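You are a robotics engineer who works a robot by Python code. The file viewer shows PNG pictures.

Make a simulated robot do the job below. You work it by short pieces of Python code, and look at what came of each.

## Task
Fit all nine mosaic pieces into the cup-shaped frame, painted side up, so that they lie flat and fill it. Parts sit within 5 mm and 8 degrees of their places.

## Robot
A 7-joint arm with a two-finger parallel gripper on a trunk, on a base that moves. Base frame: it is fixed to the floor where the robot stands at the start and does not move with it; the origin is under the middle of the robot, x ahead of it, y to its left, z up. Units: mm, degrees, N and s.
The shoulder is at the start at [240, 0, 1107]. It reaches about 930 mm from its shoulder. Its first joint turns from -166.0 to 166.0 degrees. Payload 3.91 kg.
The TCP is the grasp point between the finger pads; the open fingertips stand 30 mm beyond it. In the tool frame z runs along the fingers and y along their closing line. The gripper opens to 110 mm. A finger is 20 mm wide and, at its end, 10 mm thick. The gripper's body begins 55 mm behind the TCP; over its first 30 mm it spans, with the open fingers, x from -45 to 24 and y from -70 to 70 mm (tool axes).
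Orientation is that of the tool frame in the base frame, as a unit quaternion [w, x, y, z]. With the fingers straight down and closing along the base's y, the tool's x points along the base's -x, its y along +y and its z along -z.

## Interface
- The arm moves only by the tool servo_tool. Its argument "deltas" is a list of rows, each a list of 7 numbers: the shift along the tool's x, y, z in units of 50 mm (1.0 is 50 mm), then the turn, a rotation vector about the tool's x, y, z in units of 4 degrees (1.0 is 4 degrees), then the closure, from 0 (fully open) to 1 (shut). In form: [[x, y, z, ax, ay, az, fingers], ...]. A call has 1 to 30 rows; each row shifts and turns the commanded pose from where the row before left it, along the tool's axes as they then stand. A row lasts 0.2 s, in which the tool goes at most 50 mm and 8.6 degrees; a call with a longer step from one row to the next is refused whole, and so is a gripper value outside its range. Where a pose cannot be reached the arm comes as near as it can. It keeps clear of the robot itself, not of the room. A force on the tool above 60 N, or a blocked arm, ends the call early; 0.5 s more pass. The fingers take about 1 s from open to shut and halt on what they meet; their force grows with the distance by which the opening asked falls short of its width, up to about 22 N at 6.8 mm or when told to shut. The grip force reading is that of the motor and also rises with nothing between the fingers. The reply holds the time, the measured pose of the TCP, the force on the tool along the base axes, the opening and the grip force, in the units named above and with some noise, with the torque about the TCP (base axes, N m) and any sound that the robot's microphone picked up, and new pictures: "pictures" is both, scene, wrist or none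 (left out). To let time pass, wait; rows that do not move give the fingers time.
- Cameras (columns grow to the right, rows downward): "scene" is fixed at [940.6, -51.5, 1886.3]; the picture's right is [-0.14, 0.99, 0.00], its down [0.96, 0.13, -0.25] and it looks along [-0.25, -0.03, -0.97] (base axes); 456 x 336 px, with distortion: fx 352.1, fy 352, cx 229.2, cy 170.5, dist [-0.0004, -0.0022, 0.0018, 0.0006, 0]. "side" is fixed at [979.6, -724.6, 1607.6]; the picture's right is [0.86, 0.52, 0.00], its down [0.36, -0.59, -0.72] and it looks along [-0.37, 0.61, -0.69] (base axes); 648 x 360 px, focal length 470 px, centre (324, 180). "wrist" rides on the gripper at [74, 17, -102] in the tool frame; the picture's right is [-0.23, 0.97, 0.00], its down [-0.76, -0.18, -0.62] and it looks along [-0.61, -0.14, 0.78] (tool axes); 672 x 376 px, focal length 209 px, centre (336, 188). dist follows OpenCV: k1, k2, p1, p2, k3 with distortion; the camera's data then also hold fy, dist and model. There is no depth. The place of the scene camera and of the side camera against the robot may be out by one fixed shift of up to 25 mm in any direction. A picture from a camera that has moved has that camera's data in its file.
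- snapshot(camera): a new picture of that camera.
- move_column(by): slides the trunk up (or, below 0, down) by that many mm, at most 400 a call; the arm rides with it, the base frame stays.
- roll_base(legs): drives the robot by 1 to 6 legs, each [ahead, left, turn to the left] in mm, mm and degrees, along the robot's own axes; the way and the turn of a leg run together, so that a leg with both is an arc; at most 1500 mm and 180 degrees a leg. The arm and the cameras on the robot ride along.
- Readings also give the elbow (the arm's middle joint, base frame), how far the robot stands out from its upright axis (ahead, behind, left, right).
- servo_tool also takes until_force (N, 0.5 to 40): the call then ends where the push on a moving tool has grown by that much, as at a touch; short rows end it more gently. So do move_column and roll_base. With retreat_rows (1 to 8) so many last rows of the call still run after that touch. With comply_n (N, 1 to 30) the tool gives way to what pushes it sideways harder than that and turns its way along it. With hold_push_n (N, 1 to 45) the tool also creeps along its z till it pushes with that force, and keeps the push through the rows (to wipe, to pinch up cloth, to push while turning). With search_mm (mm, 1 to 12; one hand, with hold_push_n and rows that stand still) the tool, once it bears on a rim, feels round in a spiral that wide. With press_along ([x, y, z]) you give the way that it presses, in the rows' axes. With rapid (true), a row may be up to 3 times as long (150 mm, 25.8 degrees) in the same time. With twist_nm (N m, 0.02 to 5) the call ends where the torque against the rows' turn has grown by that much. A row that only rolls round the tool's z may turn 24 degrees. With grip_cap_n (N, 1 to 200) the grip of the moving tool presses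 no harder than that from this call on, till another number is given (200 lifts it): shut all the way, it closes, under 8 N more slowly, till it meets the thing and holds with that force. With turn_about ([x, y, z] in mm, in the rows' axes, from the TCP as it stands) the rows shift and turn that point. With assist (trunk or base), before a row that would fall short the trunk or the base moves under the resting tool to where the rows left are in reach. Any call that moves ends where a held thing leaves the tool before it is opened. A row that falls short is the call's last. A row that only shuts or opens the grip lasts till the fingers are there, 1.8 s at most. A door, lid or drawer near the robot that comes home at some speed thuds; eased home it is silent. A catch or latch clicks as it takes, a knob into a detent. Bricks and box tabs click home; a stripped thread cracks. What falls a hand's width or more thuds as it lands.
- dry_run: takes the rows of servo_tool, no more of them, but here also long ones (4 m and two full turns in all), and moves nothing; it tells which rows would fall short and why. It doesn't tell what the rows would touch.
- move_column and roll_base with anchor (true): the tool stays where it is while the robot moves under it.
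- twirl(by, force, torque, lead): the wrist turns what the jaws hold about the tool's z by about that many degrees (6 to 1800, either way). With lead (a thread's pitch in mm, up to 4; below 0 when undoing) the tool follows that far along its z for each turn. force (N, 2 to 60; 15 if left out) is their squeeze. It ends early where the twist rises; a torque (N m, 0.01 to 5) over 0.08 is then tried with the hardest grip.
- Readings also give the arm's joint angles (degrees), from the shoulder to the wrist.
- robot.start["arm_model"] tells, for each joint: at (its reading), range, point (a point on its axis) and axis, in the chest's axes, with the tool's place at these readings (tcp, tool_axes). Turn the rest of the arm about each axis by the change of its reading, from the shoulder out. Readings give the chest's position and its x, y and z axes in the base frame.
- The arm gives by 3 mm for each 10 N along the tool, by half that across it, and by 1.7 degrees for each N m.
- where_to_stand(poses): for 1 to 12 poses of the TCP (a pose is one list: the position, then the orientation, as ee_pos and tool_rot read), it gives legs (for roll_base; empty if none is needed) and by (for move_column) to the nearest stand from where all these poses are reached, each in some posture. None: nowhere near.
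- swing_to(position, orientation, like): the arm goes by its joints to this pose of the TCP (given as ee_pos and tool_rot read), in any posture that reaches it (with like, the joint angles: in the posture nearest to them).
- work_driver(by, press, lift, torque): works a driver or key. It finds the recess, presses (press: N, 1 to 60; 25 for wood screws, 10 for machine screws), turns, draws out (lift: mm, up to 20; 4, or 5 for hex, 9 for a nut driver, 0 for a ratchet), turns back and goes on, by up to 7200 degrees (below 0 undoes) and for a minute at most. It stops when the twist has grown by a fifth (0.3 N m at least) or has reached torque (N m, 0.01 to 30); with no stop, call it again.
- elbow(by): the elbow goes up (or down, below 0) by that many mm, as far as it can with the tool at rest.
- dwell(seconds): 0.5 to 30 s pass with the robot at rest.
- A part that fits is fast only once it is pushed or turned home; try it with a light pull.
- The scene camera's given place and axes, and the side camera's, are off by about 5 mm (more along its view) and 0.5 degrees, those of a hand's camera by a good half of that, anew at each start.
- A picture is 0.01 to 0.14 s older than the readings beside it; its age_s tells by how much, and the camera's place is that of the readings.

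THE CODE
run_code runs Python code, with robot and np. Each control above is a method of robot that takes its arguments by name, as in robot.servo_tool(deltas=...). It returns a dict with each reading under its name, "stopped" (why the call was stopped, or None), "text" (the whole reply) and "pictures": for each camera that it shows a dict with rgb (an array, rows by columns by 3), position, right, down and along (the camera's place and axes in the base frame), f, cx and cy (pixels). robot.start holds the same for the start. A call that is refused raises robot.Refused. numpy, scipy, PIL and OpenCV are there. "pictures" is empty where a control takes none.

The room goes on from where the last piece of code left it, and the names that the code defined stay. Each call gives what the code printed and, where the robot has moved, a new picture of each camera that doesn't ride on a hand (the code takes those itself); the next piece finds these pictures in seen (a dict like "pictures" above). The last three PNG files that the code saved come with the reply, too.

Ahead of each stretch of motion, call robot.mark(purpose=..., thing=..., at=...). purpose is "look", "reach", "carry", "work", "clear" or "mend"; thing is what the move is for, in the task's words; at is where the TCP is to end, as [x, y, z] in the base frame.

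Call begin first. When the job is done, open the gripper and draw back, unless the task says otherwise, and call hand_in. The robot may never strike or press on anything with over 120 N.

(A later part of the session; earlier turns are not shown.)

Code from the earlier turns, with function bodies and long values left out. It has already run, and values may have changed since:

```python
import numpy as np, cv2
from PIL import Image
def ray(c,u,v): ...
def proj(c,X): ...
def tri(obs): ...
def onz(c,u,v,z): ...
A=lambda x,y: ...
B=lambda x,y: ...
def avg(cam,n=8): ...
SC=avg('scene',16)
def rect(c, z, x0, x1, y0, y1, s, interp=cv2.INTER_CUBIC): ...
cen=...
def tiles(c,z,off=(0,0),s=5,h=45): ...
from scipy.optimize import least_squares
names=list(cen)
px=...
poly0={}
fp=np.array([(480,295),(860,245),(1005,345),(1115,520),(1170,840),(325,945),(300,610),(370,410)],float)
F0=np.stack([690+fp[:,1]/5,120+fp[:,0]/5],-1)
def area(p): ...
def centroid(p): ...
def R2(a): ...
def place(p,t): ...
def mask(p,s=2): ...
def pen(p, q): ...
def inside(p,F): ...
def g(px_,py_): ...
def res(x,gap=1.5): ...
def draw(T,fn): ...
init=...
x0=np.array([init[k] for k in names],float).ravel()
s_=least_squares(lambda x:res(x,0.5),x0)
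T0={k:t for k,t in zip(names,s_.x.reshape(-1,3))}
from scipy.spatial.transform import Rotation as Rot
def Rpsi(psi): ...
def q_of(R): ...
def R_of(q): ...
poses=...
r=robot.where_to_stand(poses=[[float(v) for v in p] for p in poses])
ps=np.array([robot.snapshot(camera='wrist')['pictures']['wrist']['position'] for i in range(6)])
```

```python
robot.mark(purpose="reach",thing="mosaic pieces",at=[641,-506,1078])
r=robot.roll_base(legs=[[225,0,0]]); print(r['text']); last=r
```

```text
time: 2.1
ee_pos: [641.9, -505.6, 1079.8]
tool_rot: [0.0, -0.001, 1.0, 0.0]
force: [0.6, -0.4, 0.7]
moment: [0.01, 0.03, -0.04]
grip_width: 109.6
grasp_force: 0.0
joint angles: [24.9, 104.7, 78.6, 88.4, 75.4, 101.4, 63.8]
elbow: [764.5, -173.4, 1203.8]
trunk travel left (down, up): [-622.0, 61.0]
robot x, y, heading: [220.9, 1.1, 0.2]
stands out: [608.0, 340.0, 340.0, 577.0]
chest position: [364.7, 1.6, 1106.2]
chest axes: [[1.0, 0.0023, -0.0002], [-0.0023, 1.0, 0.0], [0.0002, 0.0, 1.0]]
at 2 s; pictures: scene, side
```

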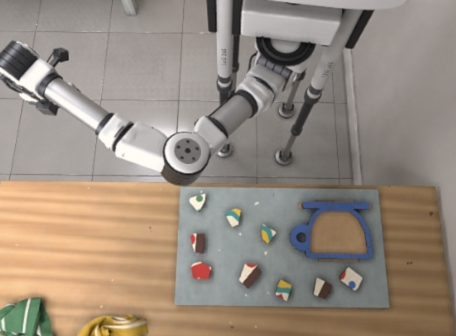

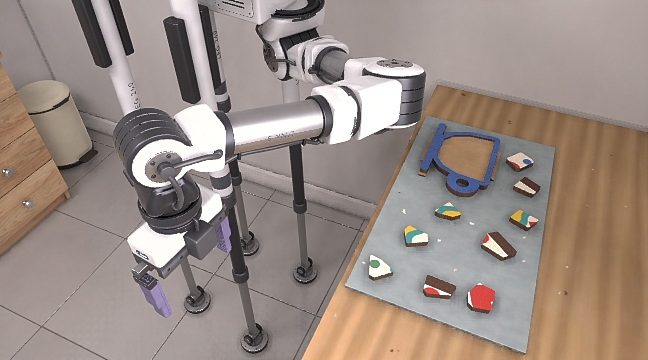

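```python
for i in range(3):
    p=robot.snapshot(camera='wrist')['pictures']['wrist']; print(p['position'],p['right'],p['down'],p['along'],p['f'])
print(np.array(last['ee_pos']),last['tool_rot'])
def psi_of(R): return np.degrees(np.arctan2(-R[1,0],-R[0,0]))%360
CMD={'p':np.array([641.5,-505.3,1079.2]),'psi':0.0,'g':0.0}
def smooth(n):
    # trapezoid speed profile, n rows
    k=max(1,min(3,n//3)); v=np.ones(n)
    for i in range(k): v[i]=v[-1-i]=(i+1)/(k+1)
    return np.cumsum(v)/v.sum()
def rows_from(pts,start=None):
    # pts: list of (pos,psi,grip)
    p,psi=(CMD['p'],CMD['psi']) if start is None else start; rows=[]
    for q,a,g_ in pts:
        d=Rpsi(psi).T@(np.array(q,float)-p)
        rows.append([float(v) for v in list(d/50)+[0,0,-(a-psi)/4,g_]]); p=np.array(q,float); psi=a
    return rows
def line(q,a,g_=None,v=45,w=8.3,nmin=2):
    q=np.array(q,float); g_=CMD['g'] if g_ is None else g_
    for n in range(nmin,200):
        s=smooth(n); m=np.diff(np.r_[0,s]).max()
        if m*np.linalg.norm(q-CMD['p'])<=v and m*abs(a-CMD['psi'])<=w: break
    return [(CMD['p']+t*(q-CMD['p']),CMD['psi']+t*(a-CMD['psi']),g_) for t in s]
pts=[]
way=[([790,-180,965],100),([890,40,925],175),([975,226,885],252),([975,226,830],252),([840,329,860],190)]
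print(robot.dry_run(deltas=rows_from([(q,a,0) for q,a in way]))['text'])
```

```text
[ 567.3 -489.8 1181.3] [ 0.2259  0.9742 -0.0018] [ 0.7621 -0.1755  0.6232] [ 0.6068 -0.1421 -0.782 ] 209.1
[ 567.3 -489.8 1181.3] [ 0.2259  0.9742 -0.0018] [ 0.7621 -0.1755  0.6232] [ 0.6068 -0.1421 -0.782 ] 209.1
[ 567.3 -489.8 1181.3] [ 0.2259  0.9742 -0.0018] [ 0.7621 -0.1755  0.6232] [ 0.6068 -0.1421 -0.782 ] 209.1
[ 641.9 -505.6 1079.8] [0.0, -0.001, 1.0, 0.0]
every row is in reach
at 2 s; pictures: scene, side
```

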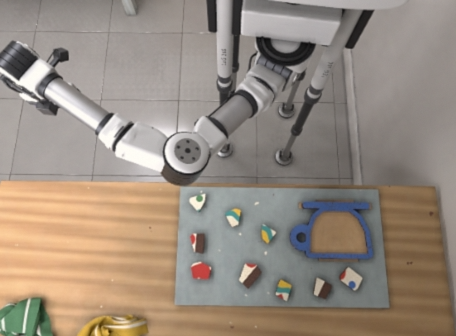

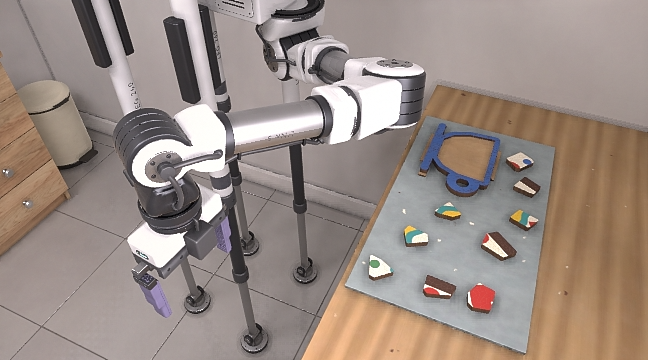

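```python
LOG=[]; VIEWS={}
def run(pts,**kw):
    global last
    rows=rows_from(pts)
    r=robot.servo_tool(deltas=rows,**kw); last=r
    CMD['p']=np.array(pts[-1][0],float); CMD['psi']=pts[-1][1]; CMD['g']=pts[-1][2]
    R=R_of(r['tool_rot'])
    print('cmd',np.round(CMD['p'],1),round(CMD['psi'],1),'| ee',r['ee_pos'],round(psi_of(R),2),'tilt',np.round(np.degrees(R[:2,2]),2),'F',r['force'],'w',r['grip_width'],r['grasp_force'],'stop',r['stopped'],'t',r['time'])
    return r
def look(name,n=6,save=True):
    v=avg('wrist',n); v['ee']=np.array(last['ee_pos']); v['q']=last['tool_rot']; v['cmd']=(CMD['p'].copy(),CMD['psi']); v['w']=last['grip_width']; VIEWS[name]=v
    if save: Image.fromarray(np.clip(v['rgb'],0,255).astype(np.uint8)).resize((1344,752),Image.LANCZOS).save(name+'.png')
    R=R_of(v['q']); print(name,'cam in tool',np.round(R.T@(v['position']-v['ee']),1))
    return v
robot.mark(purpose="reach",thing="brown and white mosaic piece",at=[975,226,830])
r=run(line([800,-165,950],100)); print(r['text'])
v=look('s1')
```

```text
cmd [ 800. -165.  950.] 100.0 | ee [798.1, -163.1, 949.0] 100.23 tilt [-0.15 -0.18] F [0.4, 0.6, -0.9] w 109.6 0.0 stop None t 5.6
time: 5.6
ee_pos: [798.1, -163.1, 949.0]
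tool_rot: [0.002, 0.767, -0.641, 0.0]
force: [0.4, 0.6, -0.9]
moment: [0.02, -0.02, 0.01]
grip_width: 109.6
grasp_force: 0.0
joint angles: [-38.7, 98.4, 86.0, 128.6, 80.8, 87.7, -10.3]
elbow: [762.4, 195.1, 1162.2]
joints allow a turn about the tool's z of: [180.0, -170.0]
trunk travel left (down, up): [-622.0, 61.0]
robot x, y, heading: [221.4, 1.1, 0.2]
stands out: [645.0, 340.0, 340.0, 340.0]
chest position: [365.1, 1.7, 1106.7]
chest axes: [[1.0, 0.0022, -0.0001], [-0.0022, 1.0, -0.0001], [0.0001, 0.0001, 1.0]]
s1 cam in tool [  75.7   17.4 -101.2]
at 6 s; pictures: scene, side, s1.png
```

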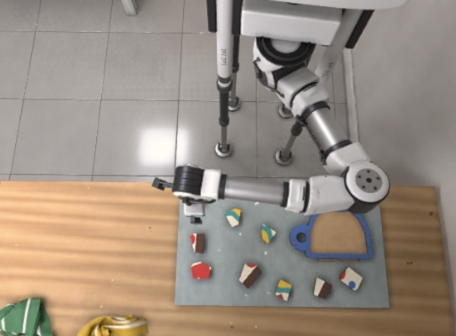

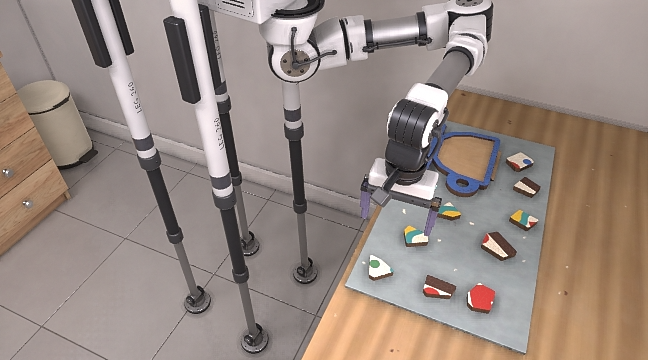

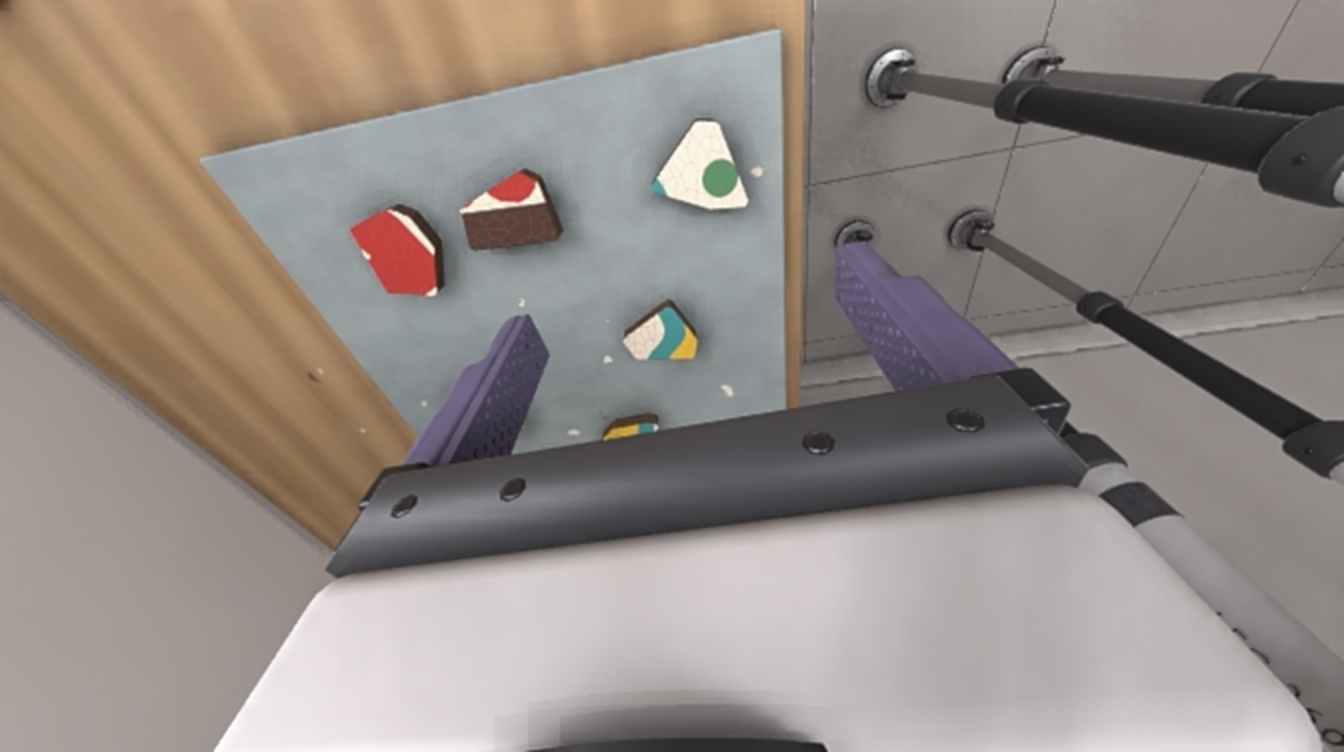

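```python
r=run(line([890,60,925],182)); print(r['joint angles'],r['elbow'])
v=look('s2')
```

```text
cmd [890.  60. 925.] 182.0 | ee [887.9, 60.8, 924.6] 182.06 tilt [-0.23  0.22] F [0.0, 0.3, 0.4] w 109.6 0.0 stop None t 8.6
[-67.0, 98.8, 91.7, 118.4, 83.0, 84.6, -52.8] [635.7, 316.6, 1160.2]
s2 cam in tool [  73.1   18.2 -102.9]
at 9 s; pictures: scene, side, s2.png
```

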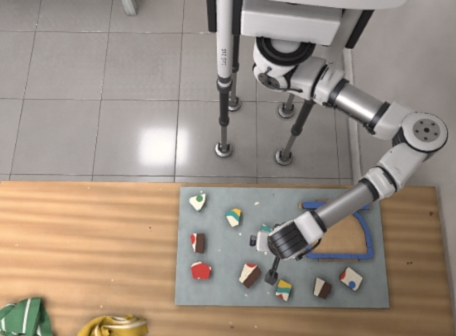

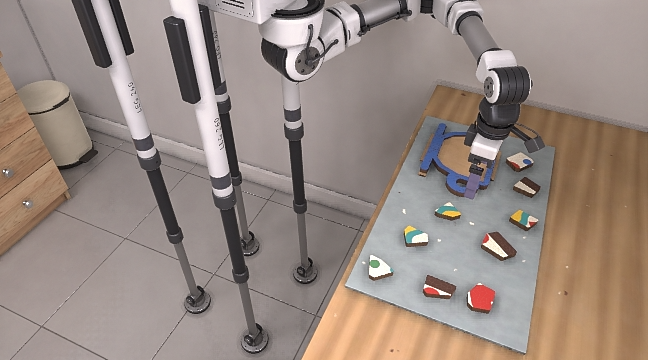

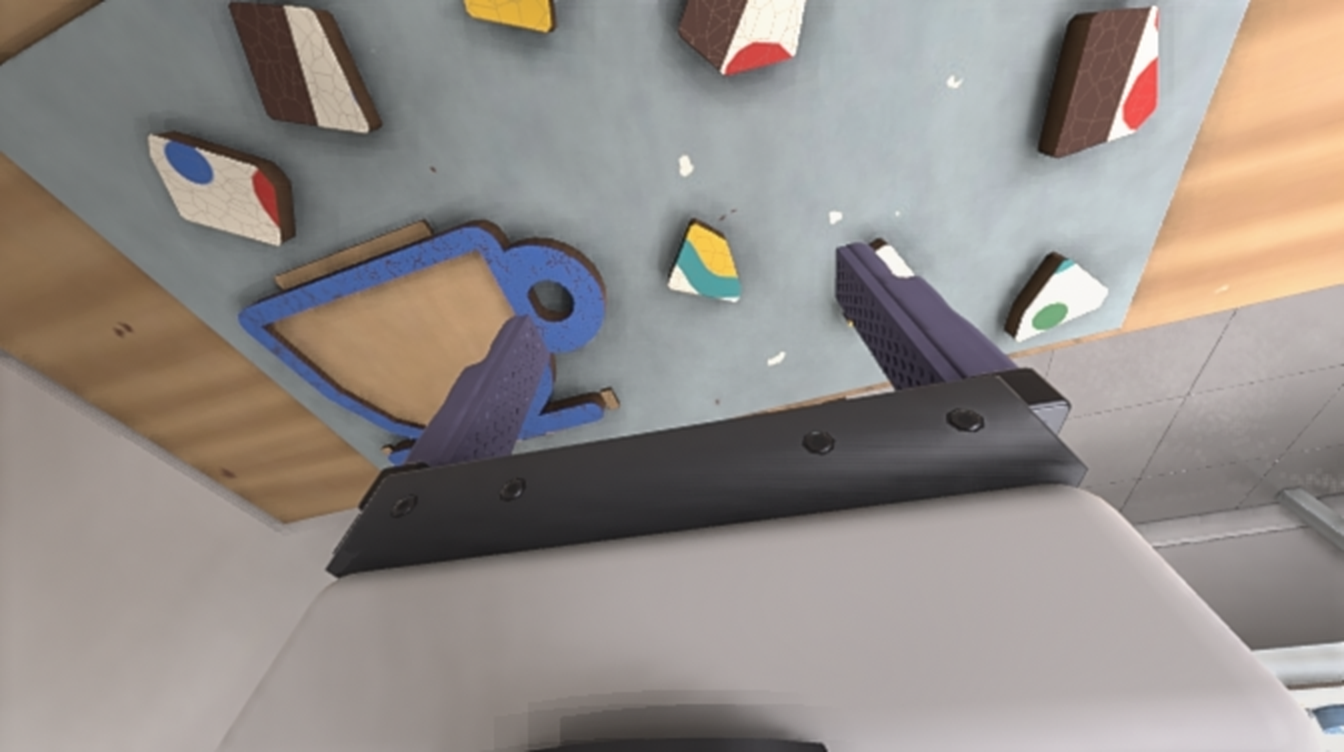

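```python
H=lambda x,y:((x+.5)/2-.5,(y+.5)/2-.5)
s1,s2=VIEWS['s1'],VIEWS['s2']
for nm,a,b in [('green',(719.5,177.5),(1050,316)),('matNR',(780,30),(1123,329)),('chip',(607,359),(835,216)),('chip2',(727,391),(776,358)),('chip3',(521,301),(954,81)),('B1red',(523,171),(1157,60))]:
    print(nm,*tri([(s1,*H(*a)),(s2,*H(*b))]))
def crop(v,u0,v0,u1,v1,k=8,interp=Image.NEAREST):
    return Image.fromarray(np.clip(v['rgb'][v0:v1,u0:u1],0,255).astype(np.uint8)).resize(((u1-u0)*k,(v1-v0)*k),interp)
crop(s2,65,0,215,130,8).save('a.png')
crop(s1,170,50,390,155,6).save('b.png')
```

```text
green [ 769.67626609 -177.32174285  779.91017751] [array([-0.8, -0.5]), array([-0.6,  0.8])]
matNR [ 738.50949864 -244.18249411  767.68486562] [array([-0.8, -0.6]), array([-0.6,  0.6])]
chip [859.79264153 -36.0798411  764.56245904] [array([-0.5, -0.3]), array([-0.4,  0.8])]
chip2 [757.58231666   3.74337859 765.22918659] [array([-0.4, -0.4]), array([-0.2,  0.6])]
chip3 [917.84019848 -93.0339941  763.61898078] [array([-0.7, -0.2]), array([-0.8,  1.1])]
B1red [ 900.22573586 -186.29253007  762.65916571] [array([-8. , -2.9]), array([-10.6,  11. ])]
at 9 s; pictures: a.png, b.png
```

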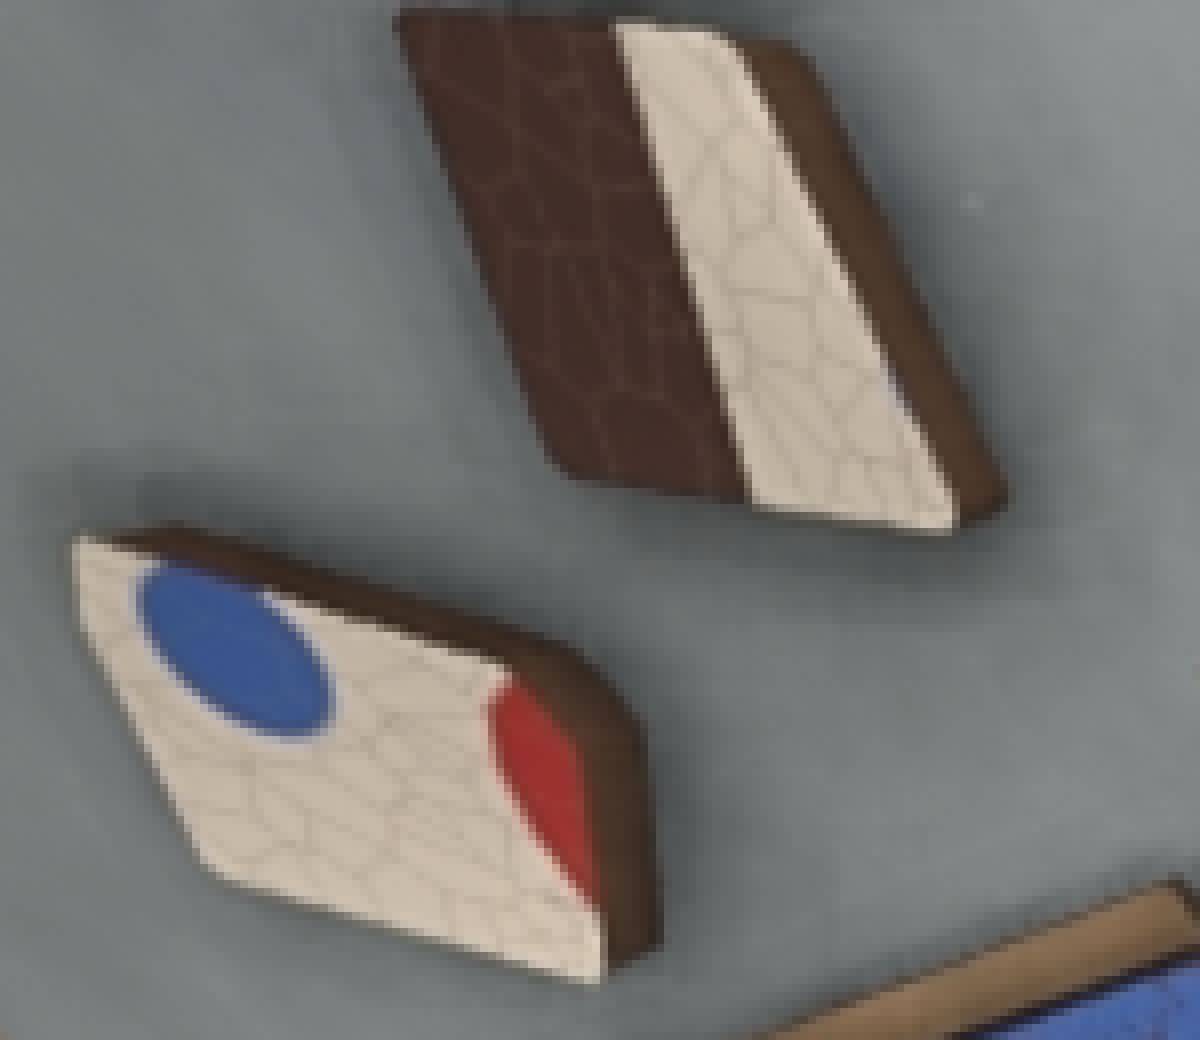

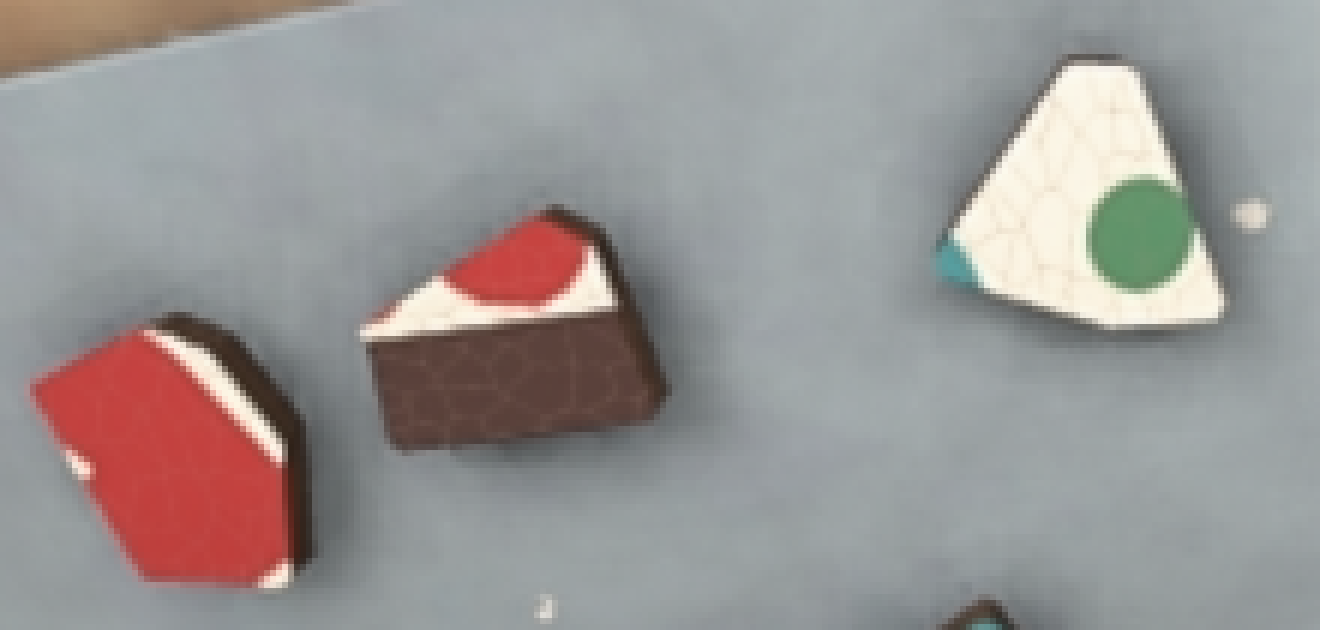

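```python
src=r'''
import numpy as np, cv2
from scipy.special import ndtr
from scipy.optimize import least_squares
from scipy.spatial.transform import Rotation as Rot
from PIL import Image
def area(p): return 0.5*np.sum(p[:,0]*np.roll(p[:,1],-1)-p[:,1]*np.roll(p[:,0],-1))
def normals(p):
    e=np.roll(p,-1,0)-p; n=np.stack([e[:,1],-e[:,0]],-1)*np.sign(area(p)); return n/np.linalg.norm(n,axis=1)[:,None]
def rv(a): return cv2.Rodrigues(np.radians(np.asarray(a,float)))[0]
class Model:
    def __init__(s):
        s.X={}; s.prior={}; s.views={}; s.obs={}
    def add(s,k,val,sig=None,mu=None):
        s.X[k]=np.array(val,float)
        if sig is not None: s.prior[k]=(np.array(val if mu is None else mu,float),np.broadcast_to(np.array(sig,float),s.X[k].shape).copy())
    def addview(s,name,v,inst,sig=(.5,.5,.5,.1,.1,.1)):
        R=np.stack([v['right'],v['down'],v['along']],1); U,_,Vt=np.linalg.svd(R)
        s.views[name]=dict(v=v,R=U@Vt,p=np.array(v['position'],float),inst=dict(inst))
        s.add('v:'+name,np.zeros(6),sig)
    def cam(s,name):
        V=s.views[name]; m=s.X['mount']; d=s.X['v:'+name]
        R=rv(d[3:])@V['R']@rv(m[3:6]); p=V['p']+V['R']@m[:3]+d[:3]
        return p,R,V['v']['f']*(1+m[6])
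    def pose(s,key):
        # key 'rest:K','in:K','held:K:view','frame'; returns R,t of the top face
        x=s.X[key]; z=s.X['z']   # z: mat, thickness, floor above mat, rim above mat
        z0={'rest':z[0]+z[1],'in':z[0]+z[2]+z[1],'frame':z[0]+z[3],'held':0}[key.split(':')[0]]
        return rv([x[4],x[5],0])@rv([0,0,x[2]]),np.array([x[0],x[1],z0+x[3]])
    def verts(s,k,key,low=False):
        R,t=s.pose(key); p=s.X['s:'+k]; z=s.X['z']; h=(z[3]-z[2] if k=='F' else z[1]) if low else 0
        return np.c_[p,np.full(len(p),-h)]@R.T+t
    def proj(s,name,X,cam=None):
        p,R,f=cam or s.cam(name); Y=(np.atleast_2d(X)-p)@R
        return Y[:,:2]/np.maximum(Y[:,2:],1e-3)*f+[335.5,187.5]
    def tool(s,name):
        p,R,f=s.cam(name); Rt=R@s.Rtc.T; return p-Rt@s.ptc,Rt
    def gmask(s,name):
        w=s.views[name]['v']['w']; m=np.zeros((376,672),np.uint8)
        cv2.fillPoly(m,[np.array([(160,285),(178,243),(190,231),(498,183),(517,181),(537,198),(547,232),(672,376),(100,376)],np.int32)],1)
        for sg in(1,-1):
            for x0,y1,z1 in((11.5,12,31.5),(14,22,3)):
                B=np.array([[x,sg*(w/2+y),z] for x in(-x0,x0) for y in(-.3,y1) for z in(-55,z1)])
                Y=(B-s.ptc)@s.Rtc; uv=Y[:,:2]/Y[:,2:]*209.1+[335.5,187.5]+s.fshift
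                cv2.fillConvexPoly(m,cv2.convexHull(np.round(uv).astype(np.int32)),1)
        return cv2.dilate(m,np.ones((3,3),np.uint8))
    def label(s,name,uv):
        # 0 other,1 floor,2 rim,3 wall,10+i top,30+i side
        p,R,f=s.cam(name); D=np.c_[(uv-[335.5,187.5])/f,np.ones(len(uv))]@R.T
        L=np.zeros(len(uv),int); T=np.full(len(uv),1e9); inst=s.views[name]['inst']
        def cast(k,key):
            Ro,t=s.pose(key); o=Ro.T@(p-t); d=D@Ro; P=s.X['s:'+k]; n=normals(P); c=(P*n).sum(1)
            return o,d,n,c
        if 'F' in inst:
            o,d,n,c=cast('F',inst['F']); z=s.X['z']; dz=np.minimum(d[:,2],-1e-6)
            t0=-o[2]/dz; t1=(-(z[3]-z[2])-o[2])/dz
            a=((o[:2]+t0[:,None]*d[:,:2])@n.T-c).max(1); b=((o[:2]+t1[:,None]*d[:,:2])@n.T-c).max(1)
            m=(a>0)&(a<12); L[m]=2; T[m]=t0[m]
            m=(a<=0); L[m]=np.where(b[m]>0,3,1); T[m]=t1[m]
        for k,key in inst.items():
            if k=='F': continue
            i=s.names.index(k); o,d,n,c=cast(k,key); dz=np.minimum(d[:,2],-1e-6)
            t0=-o[2]/dz; t1=(-s.X['z'][1]-o[2])/dz
            den=d[:,:2]@n.T; tt=(c-o[:2]@n.T)/np.where(abs(den)<1e-9,1e-9,den)
            te=np.where(den<0,tt,-1e9).max(1); tx=np.where(den>=0,tt,1e9).min(1)
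            tin=np.maximum(te,t0); m=(tin<np.minimum(tx,t1))&(tin<T)
            L[m]=np.where(te[m]>t0[m],30+i,10+i); T[m]=tin[m]
        return L
    def measure(s,name,rng=1.5,only=None,seg=6,sg=.5):
        V=s.views[name]; img=V['v']['rgb']; gm=s.gmask(name); cam=s.cam(name); out=[]
        gain=V.get('gain',1.0); side=np.array([60,44,34.])*gain
        ss=np.arange(-2.5,14,.1)+.05
        for k,key in V['inst'].items():
            if only and k not in only: continue
            if k in V.get('skip',()): continue
            top=s.verts(k,key); low=s.verts(k,key,True); N=len(top); me=2 if k=='F' else 10+s.names.index(k)
            if (((top-cam[0])@cam[1])[:,2]<20).any(): continue
            ut=s.proj(name,top,cam); ul=s.proj(name,low,cam); ctr=s.proj(name,top.mean(0),cam)[0]
            for lev,W,U in((0,top,ut),(1,low,ul)):
              for i in range(N):
                j=(i+1)%N; Lm=np.linalg.norm(W[j]-W[i]); mg=min(2.5,Lm*.25)/Lm
                a,b=s.proj(name,np.array([W[i]+(W[j]-W[i])*mg,W[j]-(W[j]-W[i])*mg]),cam); Lp=np.linalg.norm(b-a)
                if Lp<2.5 or Lp>1500: continue
                e=(b-a)/Lp; n=np.array([e[1],-e[0]])
                if n@(ut[i]-ctr)<0: n=-n
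                if k=='F': n=-n
                ns=max(1,int(round(Lp/seg))); hl=Lp/ns/2
                C=a+np.outer((np.arange(ns)+.5)/ns,b-a)
                C=C[(C[:,0]>4)&(C[:,0]<667)&(C[:,1]>3)&(C[:,1]<370)]
                if not len(C): continue
                LL=s.label(name,(C[:,None]+ss[None,:,None]*n).reshape(-1,2)).reshape(len(C),-1)
                for c,lab in zip(C,LL):
                    dark=(lab==3)|(lab>=30); o=lab[25:]; do=dark[25:]
                    if lev==0:
                        if not (lab[:25]==me).all(): continue
                        kk=np.argmin(do) if not do.all() else len(do); w=kk*.1
                        if w<4.5 and len(set(o[kk:kk+20]))>1: continue
                    else:
                        if not (lab[:24]==(3 if k=='F' else me+20)).all() or not (o[1:25]==o[1]).all() or o[1]>1: continue
                        w=0
                    lo=-2-rng; hi=(2+rng) if (w==0 or w>=4.5) else w+2+rng
                    if lev==1: lo=-2.2-max(0,rng-1.5)
                    if w>=4.5: hi=min(hi,w-1)
                    r_=int(hl+max(hi,-lo)+2); u0,v0=int(c[0]),int(c[1])
                    uu,vv=np.meshgrid(np.arange(max(0,u0-r_),min(672,u0+r_+1)),np.arange(max(0,v0-r_),min(376,v0+r_+1)))
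                    q=np.stack([uu.ravel(),vv.ravel()],-1); sd_=(q-c)@n; m=(abs((q-c)@e)<=hl)&(sd_>lo)&(sd_<hi)
                    q=q[m]; sd_=sd_[m]
                    if len(q)<10 or gm[q[:,1],q[:,0]].any() or sd_.min()>-1.5 or sd_.max()<1.5: continue
                    I=img[q[:,1],q[:,0]]; ts=np.arange(-rng,rng+.01,.1)
                    p1=ndtr((sd_[None]-ts[:,None])/sg)
                    if 0<w<4.5:
                        p2=ndtr((sd_[None]-ts[:,None]-w)/sg); A=np.stack([1-p1,p1-p2,p2],-1)
                        A=np.concatenate([A,np.broadcast_to([[0,1.,0]],(len(ts),1,3))],1); I=np.vstack([I,side])
                    else: A=np.stack([1-p1,p1],-1)
                    G=np.einsum('tni,tnj->tij',A,A)+1e-6*np.eye(A.shape[2]); Bm=np.einsum('tni,nc->tic',A,I); Cc=np.linalg.solve(G,Bm)
                    E=((A@Cc-I)**2).sum((1,2)); z=E.argmin()
                    if z==0 or z==len(ts)-1: continue
                    cu=(E[z-1]+E[z+1]-2*E[z]); t=ts[z]+.05*(E[z-1]-E[z+1])/cu
                    var=(E[z]/len(q)+4)/(cu/.02)
                    sig=np.sqrt(var*2+.1**2+(.12**2 if 0<w<1.5 else 0)+(.2**2 if lev else 0))
                    if sig<.6: out.append((k,key,i,lev,c[0]+t*n[0],c[1]+t*n[1],sig,np.sign(n@np.array([e[1],-e[0]])),w))
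        if only: out=[o for o in s.obs.get(name,[]) if o[0] not in only]+out
        s.obs[name]=out; V.pop('pack',None); return len(out)
    def vres(s,name):
        V=s.views[name]
        if 'pack' not in V:
            pk={}
            for o in s.obs[name]: pk.setdefault((o[0],o[1]),[]).append(o[2:])
            V['pack']={k:np.array(v) for k,v in pk.items()}
        cam=s.cam(name); r=[np.zeros(0)]
        for (k,key),a in V['pack'].items():
            U=np.stack([s.proj(name,s.verts(k,key),cam),s.proj(name,s.verts(k,key,True),cam)])
            i=a[:,0].astype(int); l=a[:,1].astype(int); A=U[l,i]; e=U[l,(i+1)%U.shape[1]]-A; e/=np.linalg.norm(e,axis=1)[:,None]
            d=a[:,2:4]-A; r.append((d[:,0]*e[:,1]-d[:,1]*e[:,0])*a[:,5]/a[:,4])
        return np.concatenate(r)
    def solve(s,free=None,views=None,it=6,c=1.5):
        views=[v for v in (views or s.views) if s.obs.get(v)]
        deps={v:{'mount','z','v:'+v}|{'s:'+o[0] for o in s.obs[v]}|{o[1] for o in s.obs[v]} for v in views}
        keys=[k for k in s.X if (free is None or k in free) and any(k in d for d in deps.values())]
        idx=[(k,j) for k in keys for j in range(s.X[k].size) if not(k in s.prior and s.prior[k][1].flat[j]==0)]
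        for _ in range(it):
            Hh=np.eye(len(idx))*1e-4; g=np.zeros(len(idx)); allr=[]
            for v in views:
                r=s.vres(v); allr.append(r); w=1/(1+(r/c)**2); ii=[n for n,(k,j) in enumerate(idx) if k in deps[v]]; J=[]
                for n in ii:
                    k,j=idx[n]; h=1e-4; s.X[k].flat[j]+=h; J.append((s.vres(v)-r)/h); s.X[k].flat[j]-=h
                if not ii: continue
                J=np.array(J); Hh[np.ix_(ii,ii)]+=(J*w)@J.T; g[ii]+=(J*w)@r
            for n,(k,j) in enumerate(idx):
                if k in s.prior:
                    mu,sg=s.prior[k]; Hh[n,n]+=1/sg.flat[j]**2; g[n]+=(s.X[k].flat[j]-mu.flat[j])/sg.flat[j]**2
            dx=-np.linalg.solve(Hh,g)
            for n,(k,j) in enumerate(idx): s.X[k].flat[j]+=dx[n]
            if abs(dx).max()<.005: break
        sd=np.sqrt(np.diag(np.linalg.inv(Hh))); s.sd={k:np.zeros(s.X[k].shape) for k in keys}
        for n,(k,j) in enumerate(idx): s.sd[k].flat[j]=sd[n]
        r=np.concatenate(allr); return len(r),round(float(np.median(abs(r))*1.48),2)
    def show(s,name,fn,box=(0,0,672,260),k=2,extra=(),pts=True,mask=True):
        u0,v0,u1,v1=box; img=np.clip(s.views[name]['v']['rgb'],0,255).astype(np.uint8)
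        im=np.array(Image.fromarray(img[v0:v1,u0:u1]).resize(((u1-u0)*k,(v1-v0)*k),Image.BICUBIC))
        tp=lambda uv:np.round(((np.clip(uv,-3000,3000)-[u0,v0]+.5)*k-.5)*16).astype(np.int32)
        if mask:
            for cn in cv2.findContours(s.gmask(name),cv2.RETR_LIST,cv2.CHAIN_APPROX_SIMPLE)[0]: cv2.polylines(im,[tp(cn[:,0].astype(float))],True,(255,255,0),1,cv2.LINE_AA,4)
        cam=s.cam(name)
        for kk,key in s.views[name]['inst'].items():
            W=s.verts(kk,key)
            if (((W-cam[0])@cam[1])[:,2]>20).all(): cv2.polylines(im,[tp(s.proj(name,W))],True,(0,255,0),1,cv2.LINE_AA,4)
        for W in extra: cv2.polylines(im,[tp(s.proj(name,W))],True,(255,0,255),1,cv2.LINE_AA,4)
        if pts:
            for o in s.obs.get(name,[]): cv2.circle(im,tuple(int(x) for x in tp(np.array(o[4:6]))),24,(255,0,0) if o[3]==0 else (0,255,255),-1,cv2.LINE_AA,4)
        Image.fromarray(im).save(fn)
'''
open('mm.py','w').write(src); exec(src)
M=Model(); M.names=names
# tool<-camera from the given camera poses
Rs=[R_of(v['q']).T@np.stack([v['right'],v['down'],v['along']],1) for v in VIEWS.values()]
U_,_,Vt=np.linalg.svd(np.mean(Rs,0)); M.Rtc=U_@Vt; M.ptc=np.array([74,17,-102.]); M.fshift=np.zeros(2); print(np.round(M.Rtc,4))
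M.add('mount',np.zeros(7),[2.5,2.5,2.5,.35,.35,.35,.003]); M.add('z',[765.5,13,6,13],[10,3,3,3])
sh=np.array([0,-3.])
for k in names:
    p=poly0[k].copy()
    if k=='Y3': p=p[:4]
    c=centroid(p); p=p-c; p*=1-0.8/25
    M.add('s:'+k,p,3.); M.add('rest:'+k,[*(c+[5,-6]),0,0,0,0],[20,20,0,0,0,0])
cF=centroid(F0); M.add('s:F',F0-cF,3.); M.add('frame',[*(cF+[5,-6]),0,0,0,0],[20,20,0,0,0,0])
STATE={k:'rest:'+k for k in names}; STATE['F']='frame'
for n in('s1','s2'): M.addview(n,VIEWS[n],STATE)
M.show('s1','a.png'); M.show('s2','b.png')
```

```text
[[-2.253e-01 -7.619e-01 -6.072e-01]
 [ 9.743e-01 -1.765e-01 -1.401e-01]
 [-4.000e-04 -6.231e-01  7.821e-01]]
at 9 s; pictures: a.png, b.png
```

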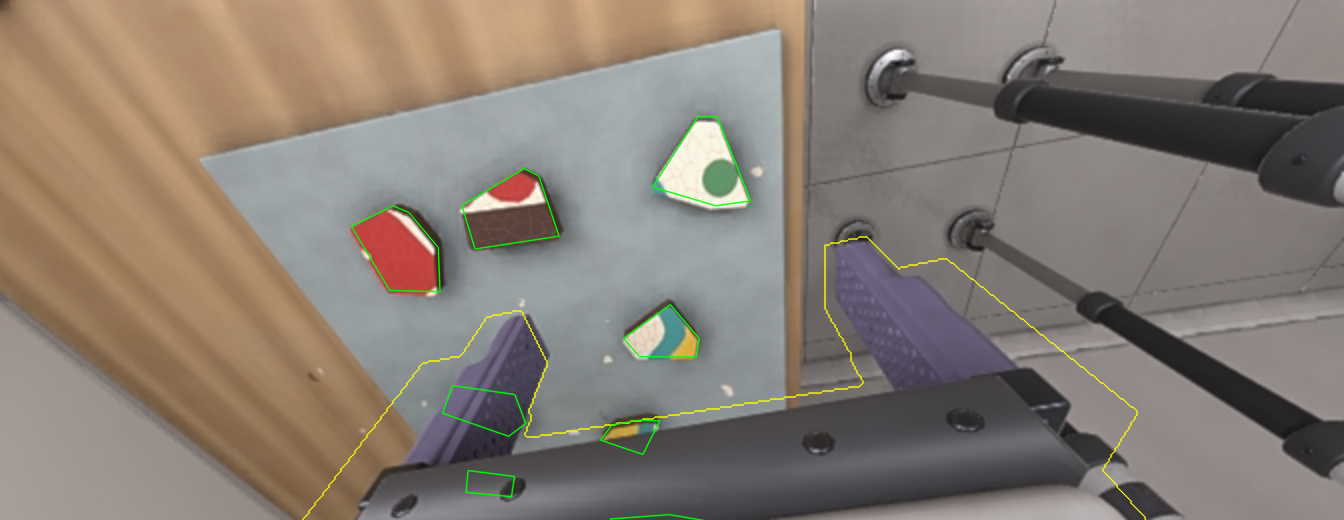

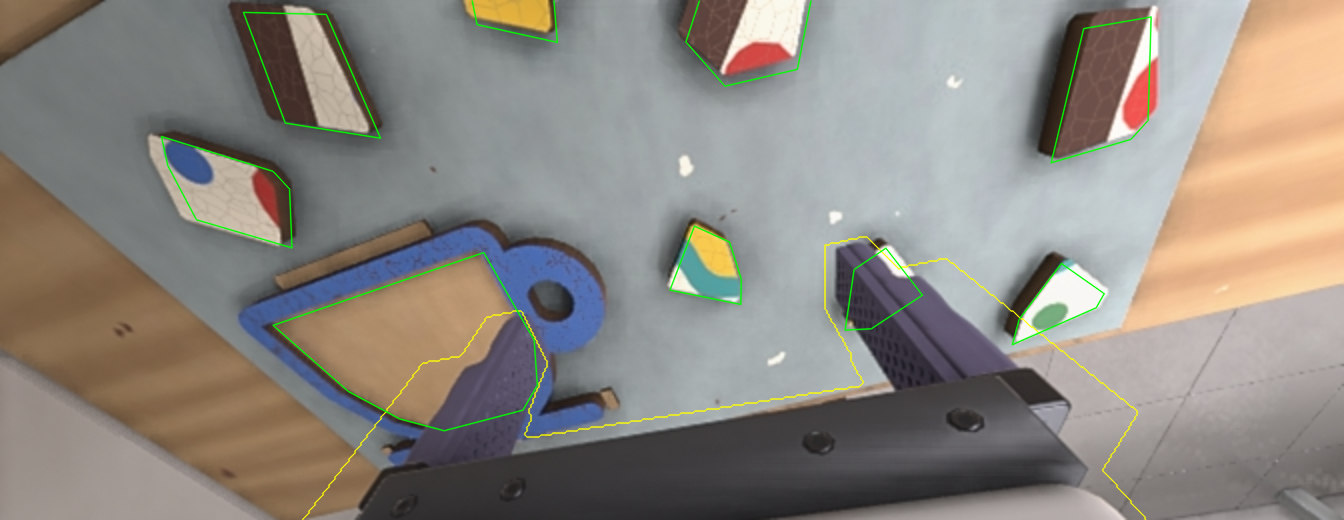

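```python
M.fshift=np.array([3.5,1.])
from scipy.ndimage import map_coordinates, gaussian_filter
def coarse(k,key,vs,rng=7,step=1.0,rots=(0,)):
    x0=M.X[key].copy(); best=(-1,None); dat=[]
    for n in vs:
        im=M.views[n]['v']['rgb']; im=gaussian_filter(im,(.7,.7,0)); gy,gx=np.gradient(im,axis=(0,1)); dat.append((n,gx,gy,M.gmask(n),M.cam(n)))
    t=np.linspace(.1,.9,12)[:,None,None]
    for dr in rots:
      for dx in np.arange(-rng,rng+.1,step):
        for dy in np.arange(-rng,rng+.1,step):
            M.X[key]=x0+[dx,dy,dr,0,0,0]; W=M.verts(k,key); sc_=0
            for n,gx,gy,gm,cam in dat:
                U=M.proj(n,W,cam); E=np.roll(U,-1,0)-U; L=np.linalg.norm(E,axis=1); q=np.round(U+t*E).astype(int); nn=np.broadcast_to(np.stack([E[:,1],-E[:,0]],-1)/L[:,None],q.shape); LL=np.broadcast_to(L,q.shape[:2])
                ok=(q[...,0]>0)&(q[...,0]<671)&(q[...,1]>0)&(q[...,1]<375); q=q[ok]; nn=nn[ok]; LL=LL[ok]; ok=gm[q[:,1],q[:,0]]==0; q=q[ok]; nn=nn[ok]; LL=LL[ok]
                sc_+=(np.sqrt(np.linalg.norm(gx[q[:,1],q[:,0]]*nn[:,:1]+gy[q[:,1],q[:,0]]*nn[:,1:],axis=1))*LL).sum()
            if sc_>best[0]: best=(sc_,M.X[key].copy())
    M.X[key]=best[1]; return np.round(best[1]-x0,1)[:3]
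M.X['z']=np.array([766.5,13,6,13.])
for k in names+['F']: print(k,coarse(k,STATE[k],['s1','s2']))
for rng in(3,2,1.5,1.2):
    print([M.measure(n,rng) for n in M.views], M.solve(c=3 if rng>1.6 else 1.5))
print(np.round(M.X['z'],2),np.round(M.X['mount'],3))
M.show('s1','a.png',(150,40,400,200),5); M.show('s2','b.png',(50,0,400,240),4); M.show('s2','c.png',(330,0,600,200),4)
```

```text
G [1. 1. 0.]
Y1 [ 2. -1.  0.]
Y2 [2. 2. 0.]
B1 [ 2. -1.  0.]
R [2. 1. 0.]
B2 [5. 2. 0.]
Y3 [3. 1. 0.]
B3 [3. 4. 0.]
U [3. 5. 0.]
F [3. 1. 0.]
[89, 207] (296, 0.64)
[89, 221] (310, 0.69)
[93, 220] (313, 0.52)
[94, 213] (307, 0.43)
[768.12  13.04   6.76  12.55] [-2.     2.228  1.985  0.268  0.009  0.184 -0.003]
at 9 s; pictures: a.png, b.png, c.png
```

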